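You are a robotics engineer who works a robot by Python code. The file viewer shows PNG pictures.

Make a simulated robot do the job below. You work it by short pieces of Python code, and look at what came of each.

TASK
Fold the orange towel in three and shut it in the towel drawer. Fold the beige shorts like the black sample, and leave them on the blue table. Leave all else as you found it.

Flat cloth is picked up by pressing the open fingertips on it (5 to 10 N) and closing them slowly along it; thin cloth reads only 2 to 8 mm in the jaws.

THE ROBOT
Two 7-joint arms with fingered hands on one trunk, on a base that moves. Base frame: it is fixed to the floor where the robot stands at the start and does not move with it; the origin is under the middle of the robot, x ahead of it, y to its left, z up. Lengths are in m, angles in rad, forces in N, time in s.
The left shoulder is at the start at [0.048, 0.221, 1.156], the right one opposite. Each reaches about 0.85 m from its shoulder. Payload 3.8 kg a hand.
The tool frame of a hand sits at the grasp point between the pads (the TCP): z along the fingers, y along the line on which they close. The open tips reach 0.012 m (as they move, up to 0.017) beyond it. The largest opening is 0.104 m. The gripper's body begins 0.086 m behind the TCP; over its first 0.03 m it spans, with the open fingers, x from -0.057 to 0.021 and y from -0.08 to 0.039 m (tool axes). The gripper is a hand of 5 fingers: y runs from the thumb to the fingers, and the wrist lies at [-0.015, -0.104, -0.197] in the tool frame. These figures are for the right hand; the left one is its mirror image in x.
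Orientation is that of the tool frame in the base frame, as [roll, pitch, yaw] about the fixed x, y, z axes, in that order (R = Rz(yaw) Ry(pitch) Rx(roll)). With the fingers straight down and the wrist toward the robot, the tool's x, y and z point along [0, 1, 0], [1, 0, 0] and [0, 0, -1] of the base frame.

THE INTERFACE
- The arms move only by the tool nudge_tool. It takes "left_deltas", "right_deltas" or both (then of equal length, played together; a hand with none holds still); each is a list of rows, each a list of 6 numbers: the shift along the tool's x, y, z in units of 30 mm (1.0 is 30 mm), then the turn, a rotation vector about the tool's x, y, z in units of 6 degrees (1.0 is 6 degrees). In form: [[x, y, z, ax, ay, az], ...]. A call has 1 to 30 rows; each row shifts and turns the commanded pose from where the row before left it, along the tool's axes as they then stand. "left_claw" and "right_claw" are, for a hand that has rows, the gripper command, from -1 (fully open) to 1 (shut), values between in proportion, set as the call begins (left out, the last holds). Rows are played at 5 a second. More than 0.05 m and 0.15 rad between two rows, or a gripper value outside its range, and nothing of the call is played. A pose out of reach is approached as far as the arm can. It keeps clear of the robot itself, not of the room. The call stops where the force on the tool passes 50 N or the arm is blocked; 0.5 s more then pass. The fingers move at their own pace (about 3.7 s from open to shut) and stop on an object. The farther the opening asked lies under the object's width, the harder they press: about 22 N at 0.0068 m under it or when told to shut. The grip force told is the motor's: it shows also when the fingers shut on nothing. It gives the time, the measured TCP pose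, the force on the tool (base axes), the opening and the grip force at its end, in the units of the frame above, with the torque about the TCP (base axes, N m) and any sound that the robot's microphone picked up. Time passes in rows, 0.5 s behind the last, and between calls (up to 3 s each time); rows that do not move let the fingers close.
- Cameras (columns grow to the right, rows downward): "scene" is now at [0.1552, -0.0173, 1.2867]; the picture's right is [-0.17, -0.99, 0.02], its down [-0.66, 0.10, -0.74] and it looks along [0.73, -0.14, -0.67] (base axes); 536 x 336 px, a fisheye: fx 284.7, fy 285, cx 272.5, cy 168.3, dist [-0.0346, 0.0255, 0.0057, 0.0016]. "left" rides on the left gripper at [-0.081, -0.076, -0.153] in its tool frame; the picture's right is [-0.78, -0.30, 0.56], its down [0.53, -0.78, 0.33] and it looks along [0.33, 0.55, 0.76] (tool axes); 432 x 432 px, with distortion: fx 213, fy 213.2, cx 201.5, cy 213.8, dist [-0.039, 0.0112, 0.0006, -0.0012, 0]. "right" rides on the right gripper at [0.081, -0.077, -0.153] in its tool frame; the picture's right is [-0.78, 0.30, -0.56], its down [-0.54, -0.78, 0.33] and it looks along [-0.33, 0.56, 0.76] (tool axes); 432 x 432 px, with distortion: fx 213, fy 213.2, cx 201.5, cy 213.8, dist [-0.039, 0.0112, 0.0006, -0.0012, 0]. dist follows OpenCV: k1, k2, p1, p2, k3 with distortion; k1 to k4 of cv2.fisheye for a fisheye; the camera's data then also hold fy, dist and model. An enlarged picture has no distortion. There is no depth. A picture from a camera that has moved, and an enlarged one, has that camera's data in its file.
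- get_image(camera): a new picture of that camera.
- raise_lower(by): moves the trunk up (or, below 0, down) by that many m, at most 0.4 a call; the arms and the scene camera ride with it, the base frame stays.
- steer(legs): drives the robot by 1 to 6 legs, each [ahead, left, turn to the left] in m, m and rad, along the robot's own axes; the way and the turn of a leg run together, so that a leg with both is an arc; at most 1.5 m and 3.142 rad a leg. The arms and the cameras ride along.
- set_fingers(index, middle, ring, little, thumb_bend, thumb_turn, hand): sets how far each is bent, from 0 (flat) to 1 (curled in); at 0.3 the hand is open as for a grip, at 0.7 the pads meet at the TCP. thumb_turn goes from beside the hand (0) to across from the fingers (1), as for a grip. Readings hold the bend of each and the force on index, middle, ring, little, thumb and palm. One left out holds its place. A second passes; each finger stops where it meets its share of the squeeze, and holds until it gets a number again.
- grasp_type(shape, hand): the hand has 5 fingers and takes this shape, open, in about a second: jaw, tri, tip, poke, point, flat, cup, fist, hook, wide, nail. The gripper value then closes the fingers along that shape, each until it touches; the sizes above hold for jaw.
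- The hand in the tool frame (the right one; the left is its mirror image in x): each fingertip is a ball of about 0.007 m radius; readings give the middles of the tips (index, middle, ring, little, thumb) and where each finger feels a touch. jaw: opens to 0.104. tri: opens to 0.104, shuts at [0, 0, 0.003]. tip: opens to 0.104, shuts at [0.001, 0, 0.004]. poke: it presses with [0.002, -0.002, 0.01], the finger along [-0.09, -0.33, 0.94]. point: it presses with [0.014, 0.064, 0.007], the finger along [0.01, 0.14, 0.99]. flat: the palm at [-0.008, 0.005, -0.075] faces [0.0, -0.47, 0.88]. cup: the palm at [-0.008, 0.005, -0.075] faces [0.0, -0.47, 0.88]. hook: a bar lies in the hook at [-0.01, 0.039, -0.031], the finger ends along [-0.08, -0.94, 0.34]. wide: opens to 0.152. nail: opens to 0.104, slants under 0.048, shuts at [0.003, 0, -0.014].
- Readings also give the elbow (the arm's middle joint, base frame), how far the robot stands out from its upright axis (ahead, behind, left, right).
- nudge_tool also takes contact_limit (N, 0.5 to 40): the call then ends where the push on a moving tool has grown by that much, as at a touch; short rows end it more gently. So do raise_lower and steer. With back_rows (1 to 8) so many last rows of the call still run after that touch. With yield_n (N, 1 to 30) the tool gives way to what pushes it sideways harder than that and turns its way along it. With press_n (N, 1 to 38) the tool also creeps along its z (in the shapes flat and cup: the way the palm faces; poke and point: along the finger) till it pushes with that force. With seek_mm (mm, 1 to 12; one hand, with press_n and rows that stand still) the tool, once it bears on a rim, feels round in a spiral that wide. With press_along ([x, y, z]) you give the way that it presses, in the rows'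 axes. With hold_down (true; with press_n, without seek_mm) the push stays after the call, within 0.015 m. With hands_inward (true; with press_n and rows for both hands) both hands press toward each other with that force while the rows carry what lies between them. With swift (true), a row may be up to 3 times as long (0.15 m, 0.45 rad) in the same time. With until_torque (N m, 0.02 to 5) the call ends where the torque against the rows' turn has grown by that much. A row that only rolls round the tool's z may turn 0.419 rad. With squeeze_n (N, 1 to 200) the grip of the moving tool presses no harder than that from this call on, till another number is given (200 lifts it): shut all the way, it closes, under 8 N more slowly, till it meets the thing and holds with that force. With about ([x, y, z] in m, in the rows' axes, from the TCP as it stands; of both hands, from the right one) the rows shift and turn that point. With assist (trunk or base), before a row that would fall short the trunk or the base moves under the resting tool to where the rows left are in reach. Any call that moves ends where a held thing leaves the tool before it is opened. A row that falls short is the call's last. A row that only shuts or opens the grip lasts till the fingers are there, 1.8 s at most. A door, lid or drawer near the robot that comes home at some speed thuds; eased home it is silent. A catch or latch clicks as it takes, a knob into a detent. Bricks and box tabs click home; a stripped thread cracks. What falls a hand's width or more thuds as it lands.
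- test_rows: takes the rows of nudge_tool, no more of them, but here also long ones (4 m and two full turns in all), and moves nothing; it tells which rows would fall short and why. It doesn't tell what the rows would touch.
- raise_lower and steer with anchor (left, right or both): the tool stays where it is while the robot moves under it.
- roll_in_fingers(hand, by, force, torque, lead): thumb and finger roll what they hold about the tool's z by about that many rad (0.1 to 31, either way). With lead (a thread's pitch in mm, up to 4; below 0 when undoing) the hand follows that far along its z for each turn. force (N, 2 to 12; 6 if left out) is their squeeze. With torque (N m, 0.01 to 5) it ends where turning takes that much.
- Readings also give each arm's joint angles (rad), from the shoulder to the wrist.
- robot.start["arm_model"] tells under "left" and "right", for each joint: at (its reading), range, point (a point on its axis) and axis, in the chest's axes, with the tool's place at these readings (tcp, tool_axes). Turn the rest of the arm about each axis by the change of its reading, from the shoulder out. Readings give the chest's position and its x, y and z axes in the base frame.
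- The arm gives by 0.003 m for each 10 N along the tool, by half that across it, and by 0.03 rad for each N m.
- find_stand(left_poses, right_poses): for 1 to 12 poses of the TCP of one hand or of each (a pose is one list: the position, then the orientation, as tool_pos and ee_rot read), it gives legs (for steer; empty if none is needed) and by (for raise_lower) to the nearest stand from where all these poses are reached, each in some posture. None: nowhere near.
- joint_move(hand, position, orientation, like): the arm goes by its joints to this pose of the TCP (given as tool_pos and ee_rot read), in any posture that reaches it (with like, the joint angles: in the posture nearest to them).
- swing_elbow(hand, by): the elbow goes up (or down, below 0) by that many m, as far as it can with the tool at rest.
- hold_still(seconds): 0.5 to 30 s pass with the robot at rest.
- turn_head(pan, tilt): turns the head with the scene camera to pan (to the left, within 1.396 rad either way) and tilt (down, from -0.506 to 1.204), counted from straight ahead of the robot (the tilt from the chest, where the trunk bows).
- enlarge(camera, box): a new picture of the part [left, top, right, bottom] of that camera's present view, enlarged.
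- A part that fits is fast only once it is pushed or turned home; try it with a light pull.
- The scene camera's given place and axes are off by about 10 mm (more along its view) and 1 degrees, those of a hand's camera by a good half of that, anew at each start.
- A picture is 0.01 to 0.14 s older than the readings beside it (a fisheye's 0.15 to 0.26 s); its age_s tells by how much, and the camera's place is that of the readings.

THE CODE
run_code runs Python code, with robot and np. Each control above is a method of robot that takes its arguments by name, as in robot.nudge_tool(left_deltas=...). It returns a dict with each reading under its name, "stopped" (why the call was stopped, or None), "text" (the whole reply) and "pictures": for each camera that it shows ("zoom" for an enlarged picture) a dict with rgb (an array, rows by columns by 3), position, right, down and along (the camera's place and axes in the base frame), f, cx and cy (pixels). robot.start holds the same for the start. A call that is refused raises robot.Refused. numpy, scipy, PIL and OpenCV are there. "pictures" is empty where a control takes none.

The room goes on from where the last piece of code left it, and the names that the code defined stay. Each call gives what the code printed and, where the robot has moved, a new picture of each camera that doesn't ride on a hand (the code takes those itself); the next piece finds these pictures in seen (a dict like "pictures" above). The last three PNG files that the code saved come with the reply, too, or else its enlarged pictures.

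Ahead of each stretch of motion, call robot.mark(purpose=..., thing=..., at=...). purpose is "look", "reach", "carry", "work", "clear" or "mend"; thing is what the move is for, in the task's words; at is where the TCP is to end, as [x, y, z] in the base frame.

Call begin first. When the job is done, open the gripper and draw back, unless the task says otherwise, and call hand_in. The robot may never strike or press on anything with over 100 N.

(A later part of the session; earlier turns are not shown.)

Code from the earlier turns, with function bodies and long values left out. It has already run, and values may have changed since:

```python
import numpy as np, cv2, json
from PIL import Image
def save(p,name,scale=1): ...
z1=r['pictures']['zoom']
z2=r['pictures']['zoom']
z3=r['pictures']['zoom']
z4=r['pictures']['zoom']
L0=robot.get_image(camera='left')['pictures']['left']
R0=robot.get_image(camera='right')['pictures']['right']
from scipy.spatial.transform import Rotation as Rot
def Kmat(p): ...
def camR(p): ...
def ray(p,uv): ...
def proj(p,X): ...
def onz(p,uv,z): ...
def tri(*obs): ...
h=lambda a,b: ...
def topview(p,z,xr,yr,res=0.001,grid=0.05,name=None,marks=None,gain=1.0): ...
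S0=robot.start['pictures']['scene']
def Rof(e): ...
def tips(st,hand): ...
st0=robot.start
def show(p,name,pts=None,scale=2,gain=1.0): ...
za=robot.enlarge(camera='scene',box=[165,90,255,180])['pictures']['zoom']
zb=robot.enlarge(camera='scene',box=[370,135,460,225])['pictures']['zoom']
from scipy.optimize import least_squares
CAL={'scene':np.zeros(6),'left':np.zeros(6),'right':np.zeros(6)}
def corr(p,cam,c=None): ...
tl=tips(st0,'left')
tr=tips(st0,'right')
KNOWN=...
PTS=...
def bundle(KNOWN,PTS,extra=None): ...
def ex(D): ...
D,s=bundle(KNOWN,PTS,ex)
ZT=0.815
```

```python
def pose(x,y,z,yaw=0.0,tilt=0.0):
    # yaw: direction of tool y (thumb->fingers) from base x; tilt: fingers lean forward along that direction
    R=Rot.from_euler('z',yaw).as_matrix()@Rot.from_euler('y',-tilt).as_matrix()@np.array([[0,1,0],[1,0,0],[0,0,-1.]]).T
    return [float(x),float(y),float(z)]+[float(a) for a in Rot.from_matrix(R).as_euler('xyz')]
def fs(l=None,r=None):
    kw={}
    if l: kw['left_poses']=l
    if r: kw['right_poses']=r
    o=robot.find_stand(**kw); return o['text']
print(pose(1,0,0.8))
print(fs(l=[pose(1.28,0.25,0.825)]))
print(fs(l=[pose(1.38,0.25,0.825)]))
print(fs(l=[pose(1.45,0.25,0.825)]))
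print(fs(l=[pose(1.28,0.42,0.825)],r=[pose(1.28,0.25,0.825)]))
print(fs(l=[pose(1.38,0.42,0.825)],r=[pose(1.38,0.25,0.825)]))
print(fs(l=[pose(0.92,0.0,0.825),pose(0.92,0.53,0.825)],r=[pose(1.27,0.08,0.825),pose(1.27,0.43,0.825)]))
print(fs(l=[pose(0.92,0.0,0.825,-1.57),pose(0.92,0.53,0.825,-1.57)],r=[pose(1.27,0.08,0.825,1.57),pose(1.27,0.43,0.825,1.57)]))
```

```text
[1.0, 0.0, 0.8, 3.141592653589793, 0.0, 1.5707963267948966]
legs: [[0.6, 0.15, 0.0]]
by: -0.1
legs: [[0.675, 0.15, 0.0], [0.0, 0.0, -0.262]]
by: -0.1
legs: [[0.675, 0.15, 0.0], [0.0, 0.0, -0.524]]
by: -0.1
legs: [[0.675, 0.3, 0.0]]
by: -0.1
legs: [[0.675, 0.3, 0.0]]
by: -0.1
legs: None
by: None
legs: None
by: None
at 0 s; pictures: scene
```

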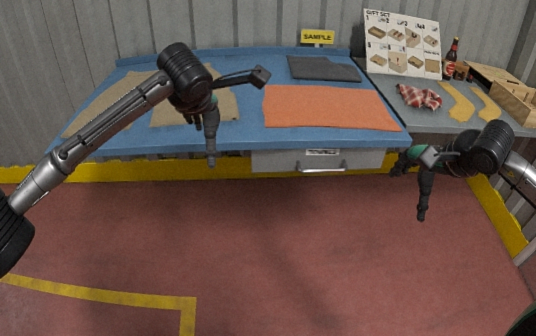

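```python
for x in (1.0,1.1,1.2,1.5,1.55,1.65):
    print(x,fs(l=[pose(x,0.25,0.825)]).replace('\n',' '))
for x in (-0.5,-1.0,-1.4):
    print(x,fs(l=[pose(x,0.25,0.825,np.pi)]).replace('\n',' '))
print(fs(l=[pose(0.25,1.6,0.825,1.57)]))
print(fs(l=[pose(0.25,1.9,0.825,1.57)]))
print(fs(r=[pose(1.3,-0.45,0.825)]))
print(fs(r=[pose(1.4,-0.45,0.825)]))
print(robot.test_rows(left_deltas=[[0,5,0,0,0,0]]*3)['text'])
print(robot.test_rows(right_deltas=[[0,0,2.7,0,0,0]]+[[0,1,0,0,0,0]]*14)['text'])
```

```text
1.0 legs: [[0.375, 0.0, 0.0]] by: 0.0
1.1 legs: [[0.375, 0.0, 0.0]] by: -0.2
1.2 legs: [[0.525, 0.0, 0.0]] by: -0.1
1.5 legs: [[0.675, 0.15, 0.0], [0.0, 0.0, -0.524]] by: -0.1
1.55 legs: [[0.675, 0.15, 0.0], [0.0, 0.0, -0.524]] by: -0.1
1.65 legs: [[1.125, 0.825, 0.0], [0.0, 0.0, -1.571]] by: -0.2
-0.5 legs: [] by: 0.0
-1.0 legs: [[-0.525, 0.0, 0.0]] by: 0.0
-1.4 legs: [[-0.9, 0.0, 0.0]] by: 0.0
legs: [[0.075, 0.825, 0.0]]
by: 0.0
legs: [[0.075, 1.125, 0.0]]
by: 0.0
legs: [[0.525, -0.225, 0.0], [0.0, 0.0, 0.262]]
by: -0.1
legs: [[0.6, -0.675, 0.0], [0.0, 0.0, 1.571]]
by: -0.1
left hand would fall short: row 2, 3 (row 2: the arm is stretched; short by 0.149 m and 0.0 rad; no clear posture reaches the last pose from here; it does with the base 0.45 m ahead and 0.0 to the left; with assist the robot looks for a place from which the rows are in reach)
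left fingertips at the last pose, as now bent (base frame): [[1.102, 0.015, 0.93], [1.103, 0.032, 0.929], [1.104, 0.049, 0.933], [1.101, 0.064, 0.953], [0.985, 0.022, 0.932]]
right hand would fall short: row 11, 12, 13, 14, 15 (row 11: joint 7 at its end (1 is at the shoulder); short by 0.008 m and 0.0 rad; no clear posture reaches the last pose from here; it does with the base 0.1 m ahead and 0.0 to the left and the trunk moved by -0.15; with assist the robot looks for a place from which the rows are in reach)
right fingertips at the last pose, as now bent (base frame): [[0.919, -0.331, 0.824], [0.92, -0.348, 0.823], [0.92, -0.365, 0.827], [0.918, -0.38, 0.846], [0.802, -0.337, 0.824]]
at 0 s; pictures: scene
```

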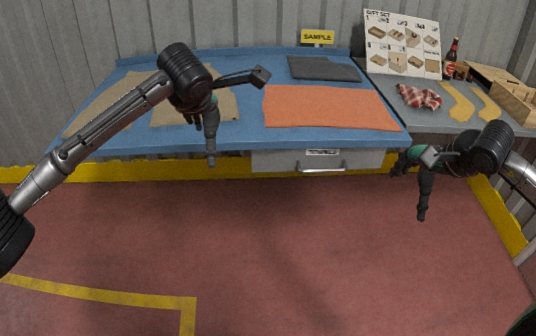

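```python
AM=robot.start['arm_model']
def fk(hand,q,full=False):
    m=AM[hand]; R=np.eye(3); t=np.zeros(3); pts=[]; axs=[]
    for i in range(7):
        a=np.array(m['axis'][i]); a=a/np.linalg.norm(a); p=np.array(m['point'][i])
        pts.append(R@p+t); axs.append(R@a)
        Ri=Rot.from_rotvec(a*(q[i]-m['at'][i])).as_matrix()
        t=R@(p-Ri@p)+t; R=R@Ri
    P=R@np.array(m['tcp'])+t; RT=R@np.array(m['tool_axes']).T
    return (P,RT,np.array(pts),np.array(axs)) if full else (P,RT)
def chest(st): return np.array(st['chest position']),np.array(st['chest axes']).T
def ik(hand,P,R,ch,q0,w0=0.002,margin=0.05):
    cp,cR=ch; Pc=cR.T@(np.array(P)-cp); Rc=cR.T@R
    lo,hi=np.array(AM[hand]['range']).T; lo=lo+margin; hi=hi-margin
    q0=np.clip(q0,lo+1e-4,hi-1e-4)
    def f(q):
        p,r=fk(hand,q); return np.r_[p-Pc,0.2*Rot.from_matrix(r@Rc.T).as_rotvec(),w0*(q-q0)]
    s=least_squares(f,q0,bounds=(lo,hi),max_nfev=60)
    p,r,pts,_=fk(hand,s.x,True)
    return s.x,np.linalg.norm(s.fun[:6]),pts@cR.T+cp
def PR(po): return np.array(po[:3]),Rof(po[3:])
for hd in ('left','right'):
    p,r=fk(hd,st0[hd+'_joint angles']); cp,cR=chest(st0); print(cR@p+cp,st0[hd+'_tool_pos'])
print(robot.test_rows(left_deltas=[[0,0,1,0,0,0]],right_deltas=[[0,0,1,0,0,0]]))
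```

```text
[0.5935 0.0223 0.9373] [0.5938, 0.0224, 0.9368]
[ 0.4398 -0.3371  0.9044] [0.4403, -0.3371, 0.9046]
{'stopped': None, 'text': 'every row is in reach\nleft fingertips at the last pose, as now bent (base frame): [[0.651, 0.017, 0.904], [0.652, 0.034, 0.903], [0.654, 0.051, 0.907], [0.651, 0.065, 0.926], [0.534, 0.023, 0.906]]\nright fingertips at the last pose, as now bent (base frame): [[0.498, -0.331, 0.872], [0.499, -0.348, 0.871], [0.499, -0.365, 0.875], [0.497, -0.38, 0.894], [0.381, -0.337, 0.872]]', 'every row is in reach': '', 'left fingertips at the last pose, as now bent (base frame)': [[0.651, 0.017, 0.904], [0.652, 0.034, 0.903], [0.654, 0.051, 0.907], [0.651, 0.065, 0.926], [0.534, 0.023, 0.906]], 'right fingertips at the last pose, as now bent (base frame)': [[0.498, -0.331, 0.872], [0.499, -0.348, 0.871], [0.499, -0.365, 0.875], [0.497, -0.38, 0.894], [0.381, -0.337, 0.872]], 'pictures': {}}
at 0 s; pictures: scene
```

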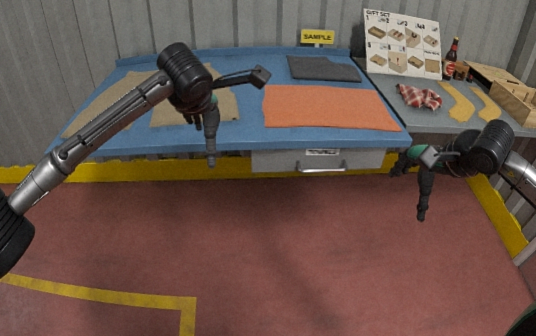

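```python
from scipy.spatial.transform import Slerp
from scipy.interpolate import PchipInterpolator
ST=dict(st0)
def upd(o):
    for k,v in o.items():
        if k not in('pictures','text'): ST[k]=v
    return o
def cur(hand): return np.array(ST[hand+'_tool_pos'],float),Rof(ST[hand+'_ee_rot'])
def ori(yaw=0.0,tilt=0.0,roll=0.0):
    # yaw: heading of tool y; tilt: fingers lean toward tool +y; roll: about tool y
    return Rot.from_euler('z',yaw).as_matrix()@Rot.from_euler('y',-tilt).as_matrix()@Rot.from_euler('x',roll).as_matrix()@np.array([[0,1,0],[1,0,0],[0,0,-1.]]).T
def to_rows(seq):
    rows=[]
    for (p0,R0_),(p1,R1_) in zip(seq[:-1],seq[1:]):
        rows.append([float(a) for a in np.r_[R0_.T@(p1-p0)/0.03,Rot.from_matrix(R0_.T@R1_).as_rotvec()/np.radians(6)]])
    return rows
def paths(W,step=0.03,astep=0.12,n=None,ease=True):
    # W: {hand:[(p,R),...]} equal numbers of waypoints, first is the start; one smooth shared timing
    hs=list(W); m=len(W[hs[0]])
    seg=np.array([max(max(np.linalg.norm(W[k][i+1][0]-W[k][i][0])/step,Rot.from_matrix(W[k][i][1].T@W[k][i+1][1]).magnitude()/astep,1e-3) for k in hs) for i in range(m-1)])
    s=np.r_[0,np.cumsum(seg)]
    if n is None: n=max(1,int(np.ceil(s[-1]))+(1 if ease and s[-1]>3 else 0))
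    wgt=np.ones(n)
    if ease and n>3: wgt[0]=wgt[-1]=0.5
    u=np.r_[0,np.cumsum(wgt)]/wgt.sum()*s[-1]; u=np.clip(u,0,s[-1])
    out={}
    for k in hs:
        P=np.array([w[0] for w in W[k]])
        Pi=PchipInterpolator(s,P)(u) if m>2 else P[0]+np.outer(u/s[-1],P[1]-P[0])
        Ri=Slerp(s,Rot.from_matrix([w[1] for w in W[k]]))(u).as_matrix()
        out[k]=list(zip(Pi,Ri))
    return out
def plan(left=None,right=None,**kw):
    W={}
    if left: W['left']=[cur('left')]+[(np.array(p,float),R) for p,R in left]
    if right: W['right']=[cur('right')]+[(np.array(p,float),R) for p,R in right]
    return {k+'_deltas':to_rows(v) for k,v in paths(W,**kw).items()}
def test(left=None,right=None,step=0.06,astep=0.25,**kw):
    t=robot.test_rows(**plan(left,right,step=step,astep=astep,**kw))['text']
    return '\n'.join(l for l in t.split('\n') if 'fingertips' not in l)
d=np.radians
for xn in (0.36,0.42):
  xf=xn+0.19
  for yl,yr_ in ((-90,90),(-70,70)):
    for far in ('left','right'):
        xl,xr=(xf,xn) if far=='left' else (xn,xf)
        Lw=[((xl,0.26,0.9),ori(d(yl))),((xl,0.19,0.83),ori(d(yl))),((xl,0.07,0.94),ori(d(yl))),((xl,-0.06,0.84),ori(d(yl)))]
        Rw=[((xr,0.05,0.9),ori(d(yr_))),((xr,0.19,0.83),ori(d(yr_))),((xr,0.07,0.94),ori(d(yr_))),((xr,-0.06,0.84),ori(d(yr_)))]
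        print(xn,yl,far,len(plan(Lw,Rw,step=0.06,astep=0.25)['left_deltas']),test(Lw,Rw))
```

```text
0.36 -90 left 16 right hand would fall short: row 7, 8, 9, 10, 11, 12, 13, 14, 15, 16 (row 7: joint 7 at its end (1 is at the shoulder); short by 0.037 m and 0.175 rad; another posture of the arm reaches the last pose; with assist the robot looks for a place from which the rows are in reach)
0.36 -90 right 16 right hand would fall short: row 5, 6, 7, 8, 9, 10, 11, 12, 13, 14, 15, 16 (row 5: joint 7 at its end (1 is at the shoulder); short by 0.058 m and 0.244 rad; another posture of the arm reaches the last pose; with assist the robot looks for a place from which the rows are in reach)
0.36 -70 left 16 every row is in reach
0.36 -70 right 16 right hand would fall short: row 6, 7, 8, 9, 10, 11, 12, 13, 14, 15, 16 (row 6: joint 7 at its end (1 is at the shoulder); short by 0.025 m and 0.087 rad; another posture of the arm reaches the last pose; with assist the robot looks for a place from which the rows are in reach)
0.42 -90 left 16 right hand would fall short: row 6, 7, 8, 9, 10, 11, 12, 13, 14, 15, 16 (row 6: joint 7 at its end (1 is at the shoulder); short by 0.036 m and 0.175 rad; another posture of the arm reaches the last pose; with assist the robot looks for a place from which the rows are in reach)
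0.42 -90 right 17 right hand would fall short: row 4, 5, 6, 7, 8, 9, 10, 11, 12, 13, 14, 15, 16, 17 (row 4: joint 7 at its end (1 is at the shoulder); short by 0.008 m and 0.035 rad; another posture of the arm reaches the last pose; with assist the robot looks for a place from which the rows are in reach)
0.42 -70 left 16 right hand would fall short: row 15, 16 (row 15: joint 7 at its end (1 is at the shoulder); short by 0.061 m and 0.0 rad; another posture of the arm reaches the last pose; with assist the robot looks for a place from which the rows are in reach)
0.42 -70 right 17 right hand would fall short: row 6, 7, 8, 9, 10, 11, 12, 13, 14, 15, 16, 17 (row 6: joint 7 at its end (1 is at the shoulder); short by 0.036 m and 0.122 rad; another posture of the arm reaches the last pose; with assist the robot looks for a place from which the rows are in reach)
at 0 s; pictures: scene
```

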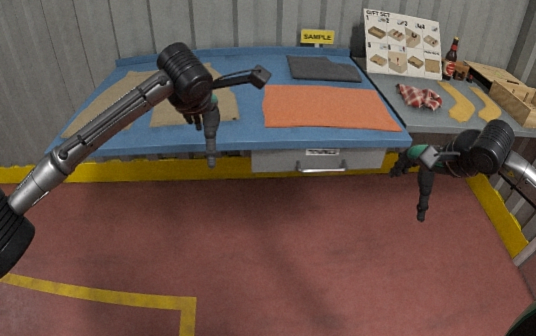

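```python
qn=np.array([0.6,0.8,-0.6,1.7,0.6,-1.3,0.7])
ch0=chest(st0)
def ikseq(hand,W,ch,q0,verbose=True):
    q=np.array(q0); out=[]
    for p,R in W:
        q,e,pts=ik(hand,p,R,ch,q); out.append((q,e,pts))
        if verbose: print('  ',hand,np.round(p,2),'q',np.round(q,2),'err %.3f'%e,'elbow',np.round(pts[3],2),'wr',np.round(pts[5],2))
    return out
for xn in (0.38,):
  xf=xn+0.19
  for yl,yr_ in ((-90,90),):
    for far in ('left','right'):
        xl,xr=(xf,xn) if far=='left' else (xn,xf)
        print(xn,yl,far)
        ys=[(0.19,0.83),(0.07,0.94),(-0.06,0.84),(-0.19,0.83)]
        ikseq('left',[((xl,y,z),ori(d(yl))) for y,z in ys],ch0,st0['left_joint angles'])
        ikseq('right',[((xr,y,z),ori(d(yr_))) for y,z in ys],ch0,st0['left_joint angles'])
```

```text
0.38 -90 left
   left [0.57 0.19 0.83] q [ 1.    0.54 -0.66  1.12  1.45 -1.52 -1.3 ] err 0.000 elbow [0.26 0.35 1.01] wr [0.58 0.29 1.03]
   left [0.57 0.07 0.94] q [ 1.18  0.37 -0.7   1.24  1.4  -1.59 -0.95] err 0.000 elbow [0.3  0.31 1.04] wr [0.58 0.17 1.14]
   left [ 0.57 -0.06  0.84] q [ 1.14  0.07 -0.85  0.96  1.26 -1.33 -0.99] err 0.000 elbow [0.31 0.22 1.02] wr [0.58 0.04 1.04]
   left [ 0.57 -0.19  0.83] q [ 1.43 -0.35 -1.38  0.3   1.8  -1.03 -1.12] err 0.007 elbow [0.3  0.09 1.09] wr [ 0.58 -0.08  1.03]
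   right [0.38 0.19 0.83] q [ 1.08  0.11 -1.29  1.57  1.11 -1.11 -0.28] err 0.000 elbow [ 0.29 -0.22  0.99] wr [0.4  0.09 1.03]
   right [0.38 0.07 0.94] q [ 1.16  0.46 -1.08  1.96  1.35 -1.32 -0.25] err 0.000 elbow [ 0.29 -0.33  1.03] wr [ 0.4  -0.03  1.14]
   right [ 0.38 -0.06  0.84] q [ 0.9   0.88 -1.05  2.06  1.44 -1.12 -0.61] err 0.000 elbow [ 0.2  -0.43  1.02] wr [ 0.4  -0.16  1.04]
   right [ 0.38 -0.19  0.83] q [ 0.79  1.24 -0.95  2.03  1.76 -1.07 -1.02] err 0.000 elbow [ 0.13 -0.49  1.07] wr [ 0.4  -0.29  1.03]
0.38 -90 right
   left [0.38 0.19 0.83] q [ 0.69  1.21 -0.84  2.03  1.73 -1.1  -1.01] err 0.000 elbow [0.13 0.49 1.06] wr [0.39 0.29 1.03]
   left [0.38 0.07 0.94] q [ 1.02  0.9  -0.89  2.14  1.59 -1.31 -0.51] err 0.000 elbow [0.22 0.43 1.04] wr [0.39 0.17 1.14]
   left [ 0.38 -0.06  0.84] q [ 0.97  0.5  -1.15  1.91  1.21 -1.17 -0.39] err 0.000 elbow [0.26 0.34 0.99] wr [0.39 0.04 1.04]
   left [ 0.38 -0.19  0.83] q [ 1.04  0.1  -1.25  1.57  1.08 -1.14 -0.3 ] err 0.000 elbow [0.28 0.22 0.98] wr [ 0.39 -0.09  1.03]
   right [0.57 0.19 0.83] q [ 1.42 -0.35 -1.33  0.3   1.74 -1.04 -1.11] err 0.007 elbow [ 0.3  -0.09  1.09] wr [0.58 0.08 1.03]
   right [0.57 0.07 0.94] q [ 1.52  0.19 -1.3   1.03  1.76 -1.22 -0.83] err 0.000 elbow [ 0.34 -0.25  1.11] wr [ 0.59 -0.03  1.14]
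   right [ 0.57 -0.06  0.84] q [ 1.32  0.49 -1.29  1.15  1.79 -1.17 -1.08] err 0.000 elbow [ 0.3  -0.33  1.06] wr [ 0.59 -0.16  1.04]
   right [ 0.57 -0.19  0.83] q [ 1.28  0.7  -1.23  1.12  1.88 -1.28 -1.32] err 0.000 elbow [ 0.27 -0.39  1.07] wr [ 0.59 -0.29  1.03]
at 0 s; pictures: none, as the robot has not moved
```

```python
LOG=[]
def rep(o,hands=('left','right')):
    upd(o); LOG.append({k:v for k,v in o.items() if k!='pictures'})
    print('t',o.get('t'),'stopped:',o['stopped'])
    for hd in hands:
        print(' ',hd,'pos',o[hd+'_tool_pos'],'rot',o[hd+'_ee_rot'],'F',o[hd+'_force'],'w',o[hd+'_width'],'grip',o[hd+'_gripper_force'],'ff',o[hd+'_finger forces'])
    known=set(st0)|{'text'}
    for k,v in o.items():
        if k not in known: print('   >',k,v)
    return o
def eul(R): return [float(a) for a in Rot.from_matrix(R).as_euler('xyz')]
tp=[0.34,-0.24,0.97]
robot.mark(purpose='reach',thing='orange towel',at=tp)
q,e,pts=ik('right',tp,ori(d(70)),ch0,np.array([0.79,1.24,-0.95,2.03,1.76,-1.07,-1.02])); print(q,e,pts[3])
o=rep(robot.joint_move(hand='right',position=tp,orientation=eul(ori(d(70))),like=[float(a) for a in q]))
print(o['right_joint angles'],o['right_elbow'],o['stands out'])
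Lw=[((0.54,0.33,0.94),ori(d(-75)))]
print(test(Lw))
```

```text
[ 0.9907  1.7524 -0.8635  2.3429  2.0757 -0.9746 -0.7358] 2.3388653451125265e-05 [ 0.0369 -0.5124  1.1907]
t 5.4 stopped: None
  left pos [0.5939, 0.0224, 0.9369] rot [-3.133, -0.004, 1.567] F [0.0, 0.0, -0.1] w 0.1035 grip 0.0 ff [0.0, 0.1, 0.0, 0.0, 0.1, 0.0]
  right pos [0.34, -0.2396, 0.97] rot [3.14, 0.004, 2.793] F [0.0, -0.3, -0.2] w 0.1037 grip 0.0 ff [0.0, 0.0, 0.1, 0.0, 0.0, 0.0]
[0.951, 1.761, -0.829, 2.347, 2.082, -0.962, -0.742] [0.0361, -0.5121, 1.1942] [0.67, 0.32, 0.38, 0.58]
every row is in reach
at 5 s; pictures: scene
```

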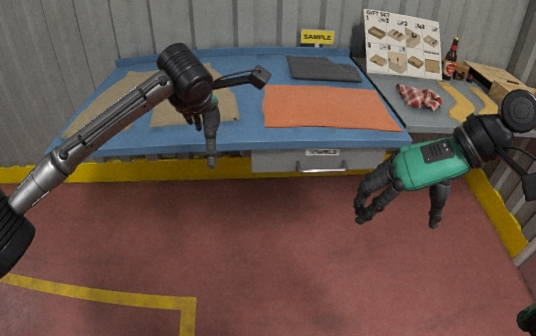

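```python
def go(left=None,right=None,step=0.035,astep=0.13,n=None,ease=True,hold=0,**kw):
    rows=plan(left,right,step=step,astep=astep,n=n,ease=ease)
    for k in rows: rows[k]+= [[0.]*6]*hold
    return rep(robot.nudge_tool(**rows,**kw),hands=[k[:-7] for k in rows])
robot.mark(purpose='reach',thing='orange towel',at=[0.54,0.33,0.94])
o=go(left=Lw,left_claw=-0.05)
print(o['left_joint angles'],o['left_elbow'],o['stands out'],o['left_fingertips'])
S1=robot.get_image(camera='scene')['pictures']['scene']
zs1=robot.enlarge(camera='scene',box=[130,40,260,170])['pictures']['zoom']; show(zs1,'a.png')
L1=robot.get_image(camera='left')['pictures']['left']; show(L1,'b.png')
R1=robot.get_image(camera='right')['pictures']['right']; show(R1,'c.png')
st1=dict(ST)
```

```text
t 8.3 stopped: None
  left pos [0.54, 0.3303, 0.9395] rot [3.136, -0.004, 0.258] F [0.1, 0.0, 0.2] w 0.0544 grip 0.1 ff [0.0, 0.0, 0.0, 0.0, 0.1, 0.0]
   > left joints allow a turn about the tool's z of [1.745, -4.014]
[1.14, 1.023, -0.792, 1.326, 1.812, -1.484, -1.124] [0.203, 0.4589, 1.083] [0.61, 0.32, 0.53, 0.58] [[-0.0057, 0.0346, 0.0038], [0.0107, 0.034, 0.004], [0.0278, 0.0349, -0.0004], [0.0424, 0.0374, -0.0116], [0.0001, -0.0348, 0.0027]]
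at 8 s; pictures: scene, a.png, b.png, c.png
```

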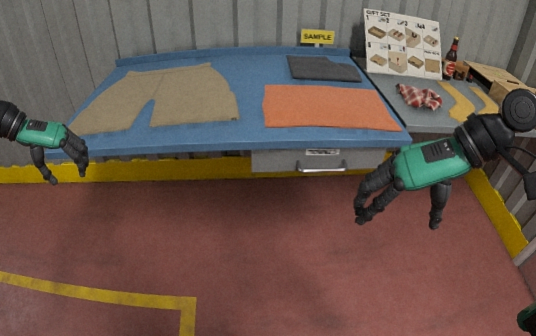

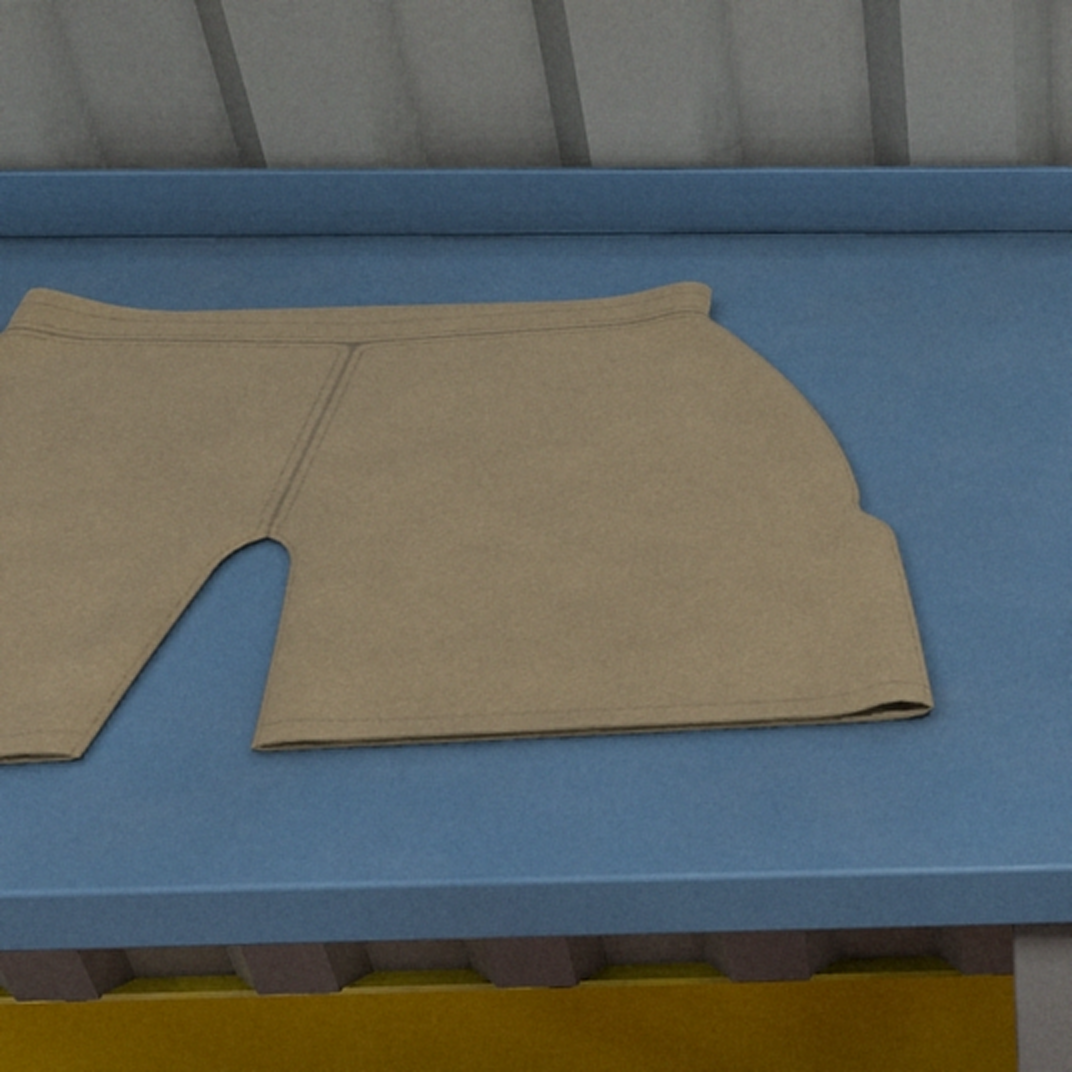

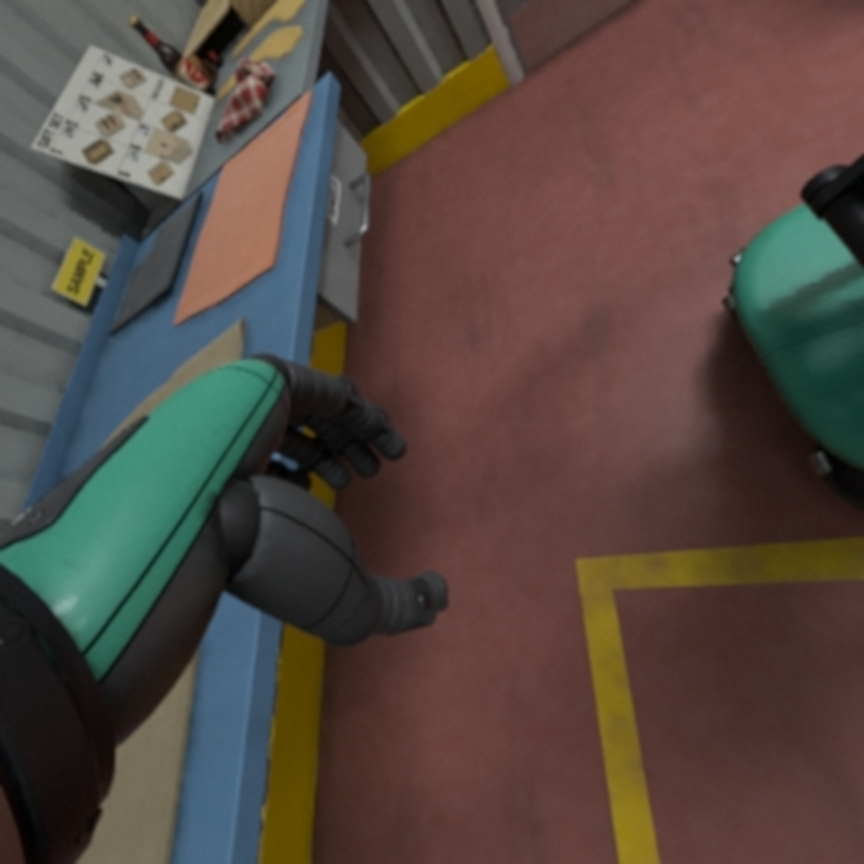

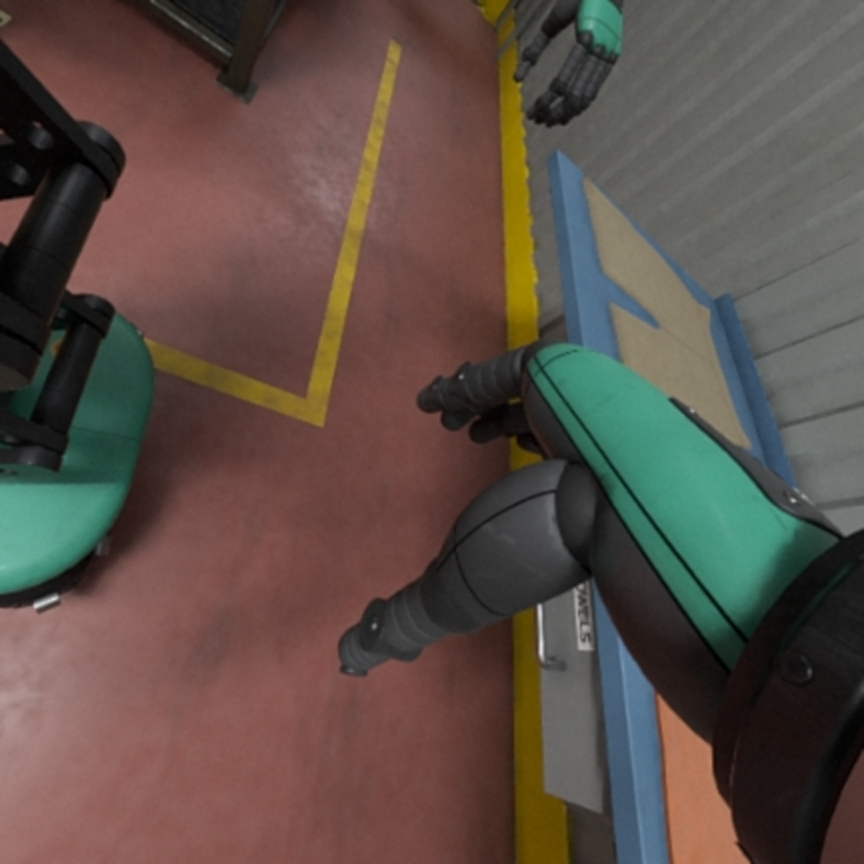

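```python
zk=robot.enlarge(camera='right',box=[0,20,150,170])['pictures']['zoom']; show(zk,'a.png',gain=2.0)
zs2=robot.enlarge(camera='scene',box=[50,40,180,170])['pictures']['zoom']; show(zs2,'b.png')
zk2=robot.enlarge(camera='left',box=[332,50,432,150])['pictures']['zoom']; show(zk2,'c.png',gain=2.0)
print(zk['rgb'].shape)
print('knee right end',tri((corr(L1,'left'),h(822,186)),(corr(R1,'right'),h(25,355))))
print('knee right end',tri((corr(L1,'left'),h(822,186)),(corr(R1,'right'),h(45,455))))
print('knee right end',tri((corr(L1,'left'),h(822,186)),(corr(R1,'right'),h(10,320))))
```

```text
(432, 432, 3)
knee right end (array([ 0.1369, -0.0476,  0.558 ]), array([0.0336, 0.0336]))
knee right end (array([ 0.1336, -0.1187,  0.4683]), array([0.005, 0.005]))
knee right end (array([ 0.1351, -0.0292,  0.5857]), array([0.0474, 0.0474]))
at 8 s; pictures: a.png, b.png, c.png
```

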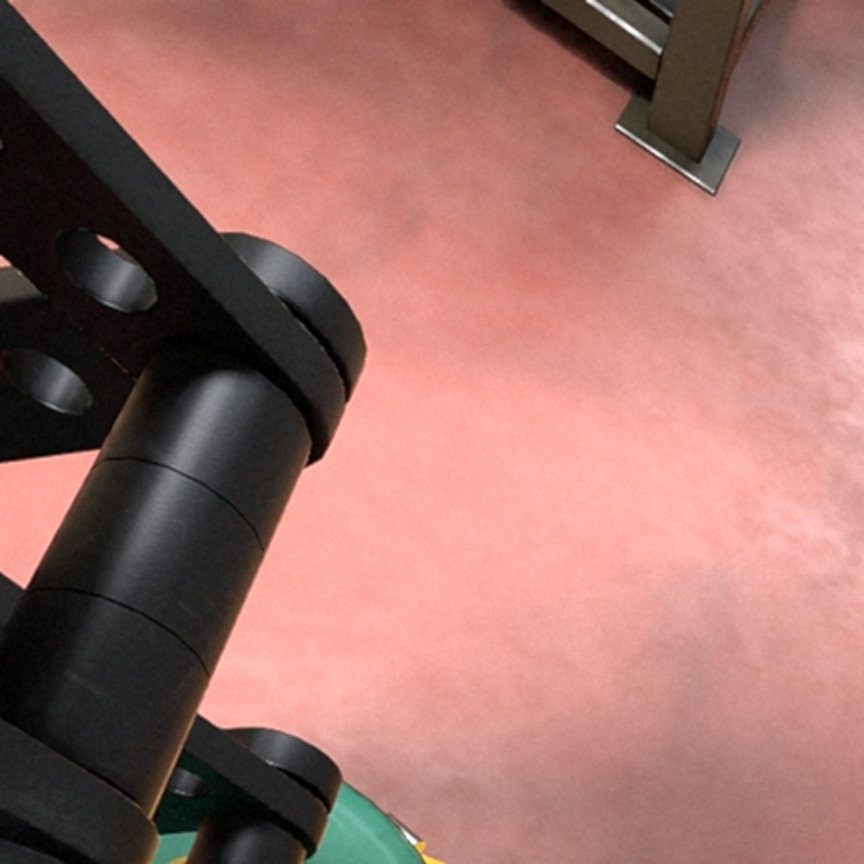

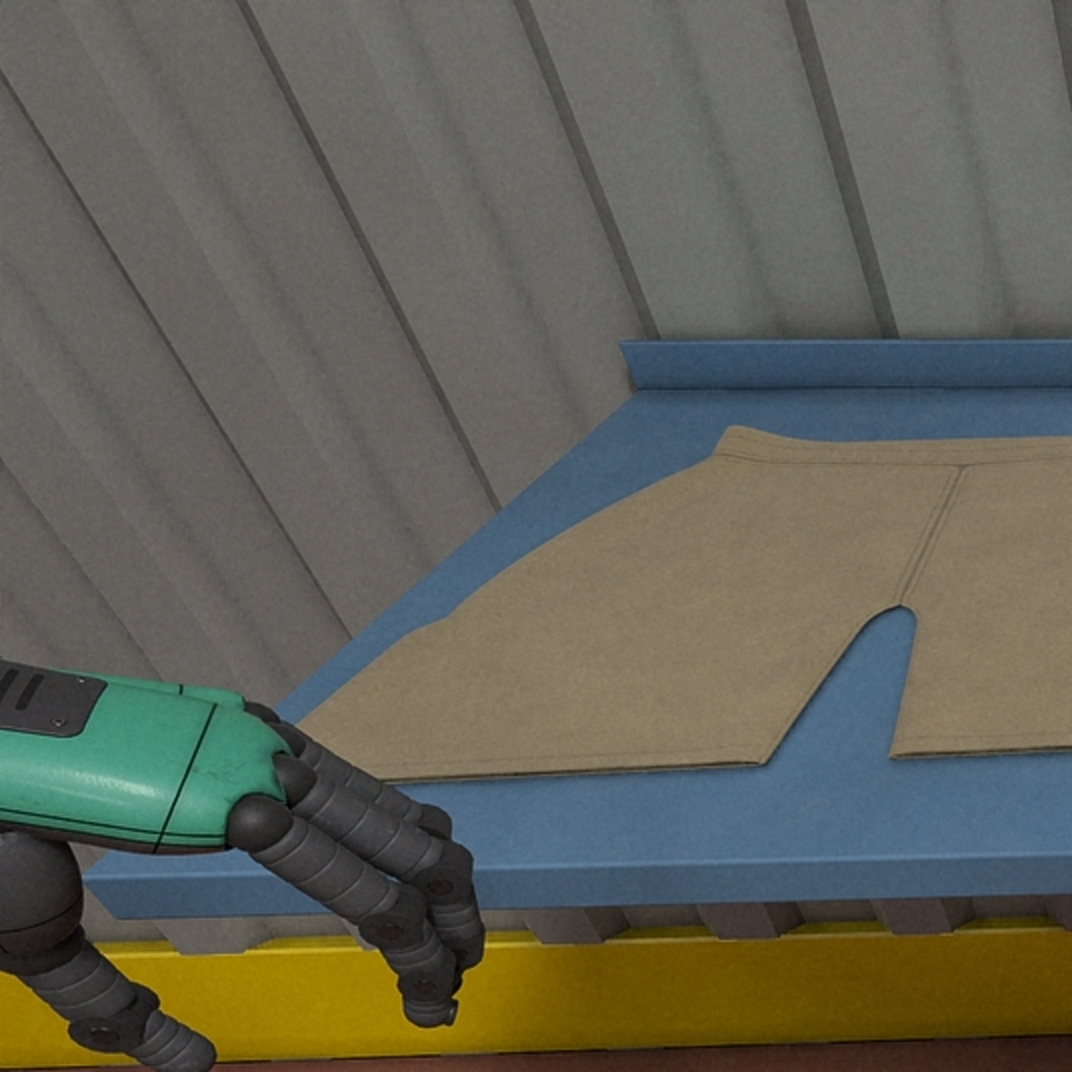

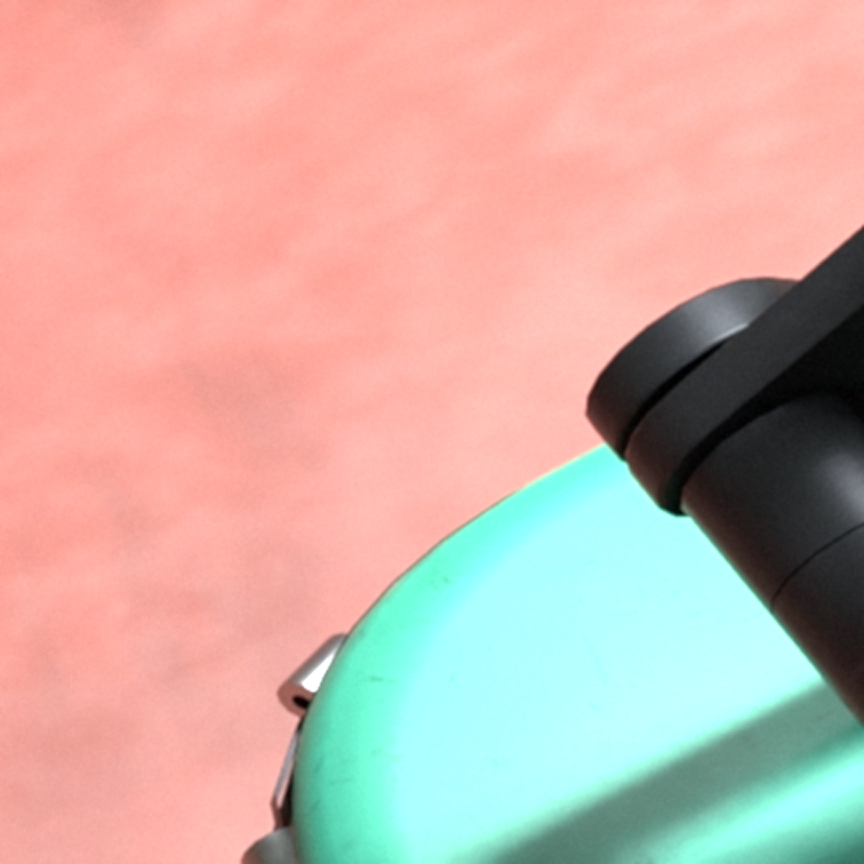

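```python
R1c=corr(R1,'right')
def ony(p,uv,y):
    dd=ray(p,uv); o=p['position']; return o+dd*(y-o[1])/dd[1]
for y in (0.06,0.09,0.12):
    print(y,ony(R1c,h(97,152),y),ony(R1c,h(0,350),-y),'| lower',ony(R1c,h(92,305),y),ony(R1c,h(40,458),-y))
print('floor leg',onz(R1c,h(235,90),0), onz(corr(L1,'left'),h(515,82),0))
topview(corr(S1,'scene'),ZT+0.003,(0.6,1.55),(-0.8,0.8),res=0.0014,grid=0.1,name='t0.png');
```

```text
0.06 [0.1448 0.06   0.7831] [ 0.0961 -0.06    0.6088] | lower [0.1401 0.06   0.5419] [ 0.092  -0.06    0.1953]
0.09 [0.1367 0.09   0.7535] [ 0.1152 -0.09    0.6782] | lower [0.1316 0.09   0.491 ] [ 0.1117 -0.09    0.3209]
0.12 [0.1286 0.12   0.7239] [ 0.1343 -0.12    0.7475] | lower [0.1231 0.12   0.4402] [ 0.1314 -0.12    0.4465]
floor leg [0.1994 1.4285 0.    ] [ 0.4104 -1.6873 -0.    ]
at 8 s; pictures: t0.png
```

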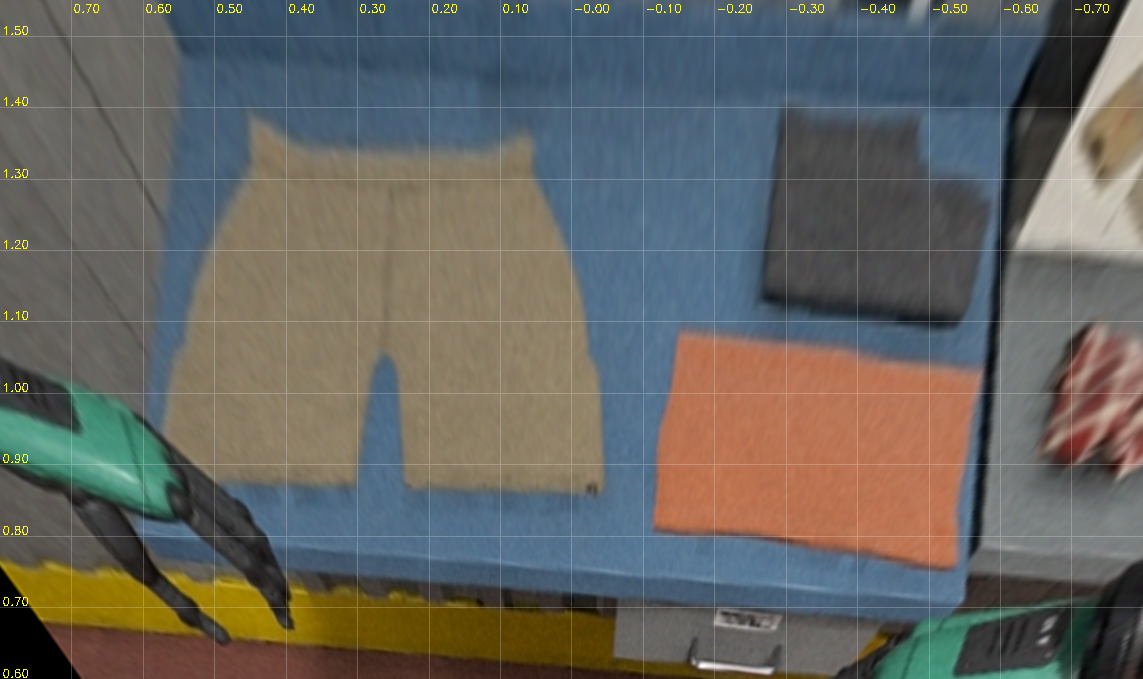

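```python
def leg_to(x,y,hd):
    x0,y0,h0=ST['robot x, y, heading']; dh=hd-h0
    v=Rot.from_euler('z',-(h0+dh/2)).as_matrix()[:2,:2]@np.array([x-x0,y-y0])
    if abs(dh)>1e-3: v*= (dh/2)/np.sin(dh/2)
    return [float(v[0]),float(v[1]),float(dh)]
lg=leg_to(0.445,-0.345,-0.085); print(lg)
robot.mark(purpose='reach',thing='orange towel',at=[1.01,-0.06,0.94])
o=rep(robot.steer(legs=[lg]))
print(o['robot x, y, heading'],o['chest position'],o['head pan, tilt'])
S2=robot.get_image(camera='scene')['pictures']['scene']; show(S2,'a.png')
topview(corr(S2,'scene'),ZT+0.004,(0.65,1.45),(-0.7,0.1),res=0.0008,grid=0.05,name='t0.png');
st2=dict(ST)
```

```text
[0.4596358855137187, -0.32754652677259266, -0.084]
t 12.5 stopped: None
  left pos [1.0071, -0.0598, 0.9402] rot [3.138, -0.004, 0.181] F [0.0, 0.2, 0.1] w 0.0544 grip 0.1 ff [0.0, 0.0, 0.0, 0.0, 0.1, 0.0]
  right pos [0.7637, -0.6124, 0.9702] rot [3.142, 0.005, 2.716] F [0.0, 0.0, 0.1] w 0.1037 grip 0.0 ff [0.1, 0.1, 0.0, 0.0, 0.0, 0.0]
[0.4432, -0.3485, -0.08] [0.451, -0.3473, 1.1609] [-0.171, 0.604]
at 13 s; pictures: scene, a.png, t0.png
```

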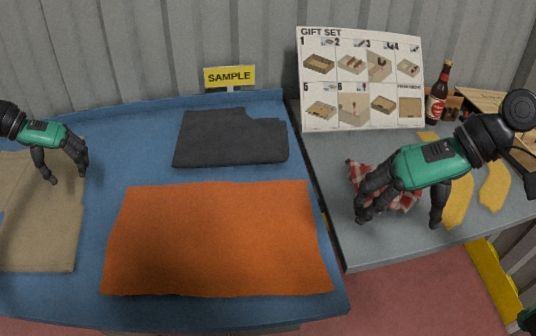

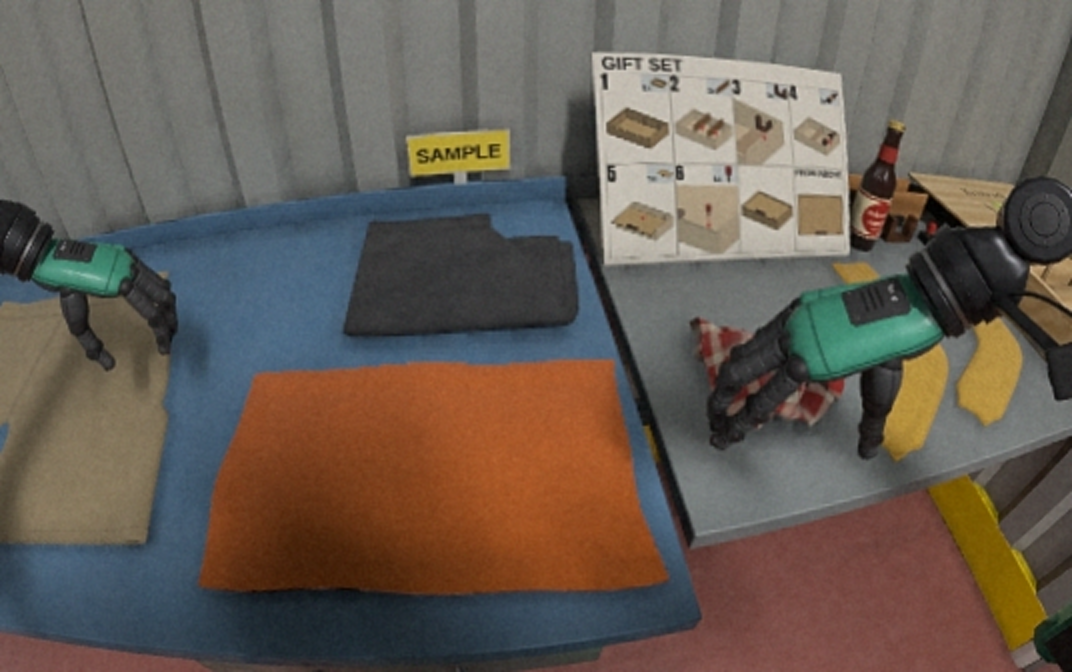

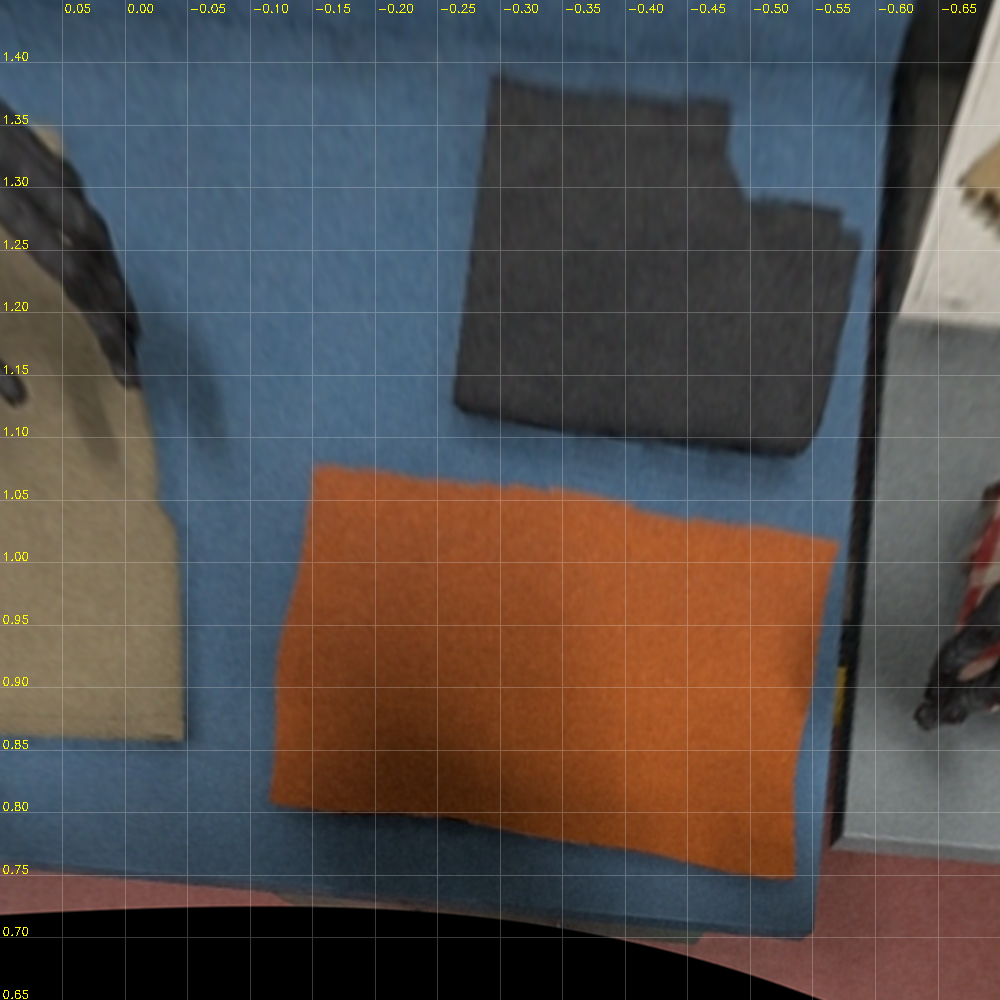

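```python
z5=robot.enlarge(camera='scene',box=[165,60,300,195])['pictures']['zoom']; show(z5,'a.png',gain=1.8)
z6=robot.enlarge(camera='scene',box=[230,100,300,170])['pictures']['zoom']; show(z6,'b.png',gain=2.2)
z7=robot.enlarge(camera='scene',box=[95,120,355,335])['pictures']['zoom']; show(z7,'c.png',gain=1.3)
L2=robot.get_image(camera='left')['pictures']['left']
R2=robot.get_image(camera='right')['pictures']['right']
```

```text
at 13 s; pictures: a.png, b.png, c.png
```

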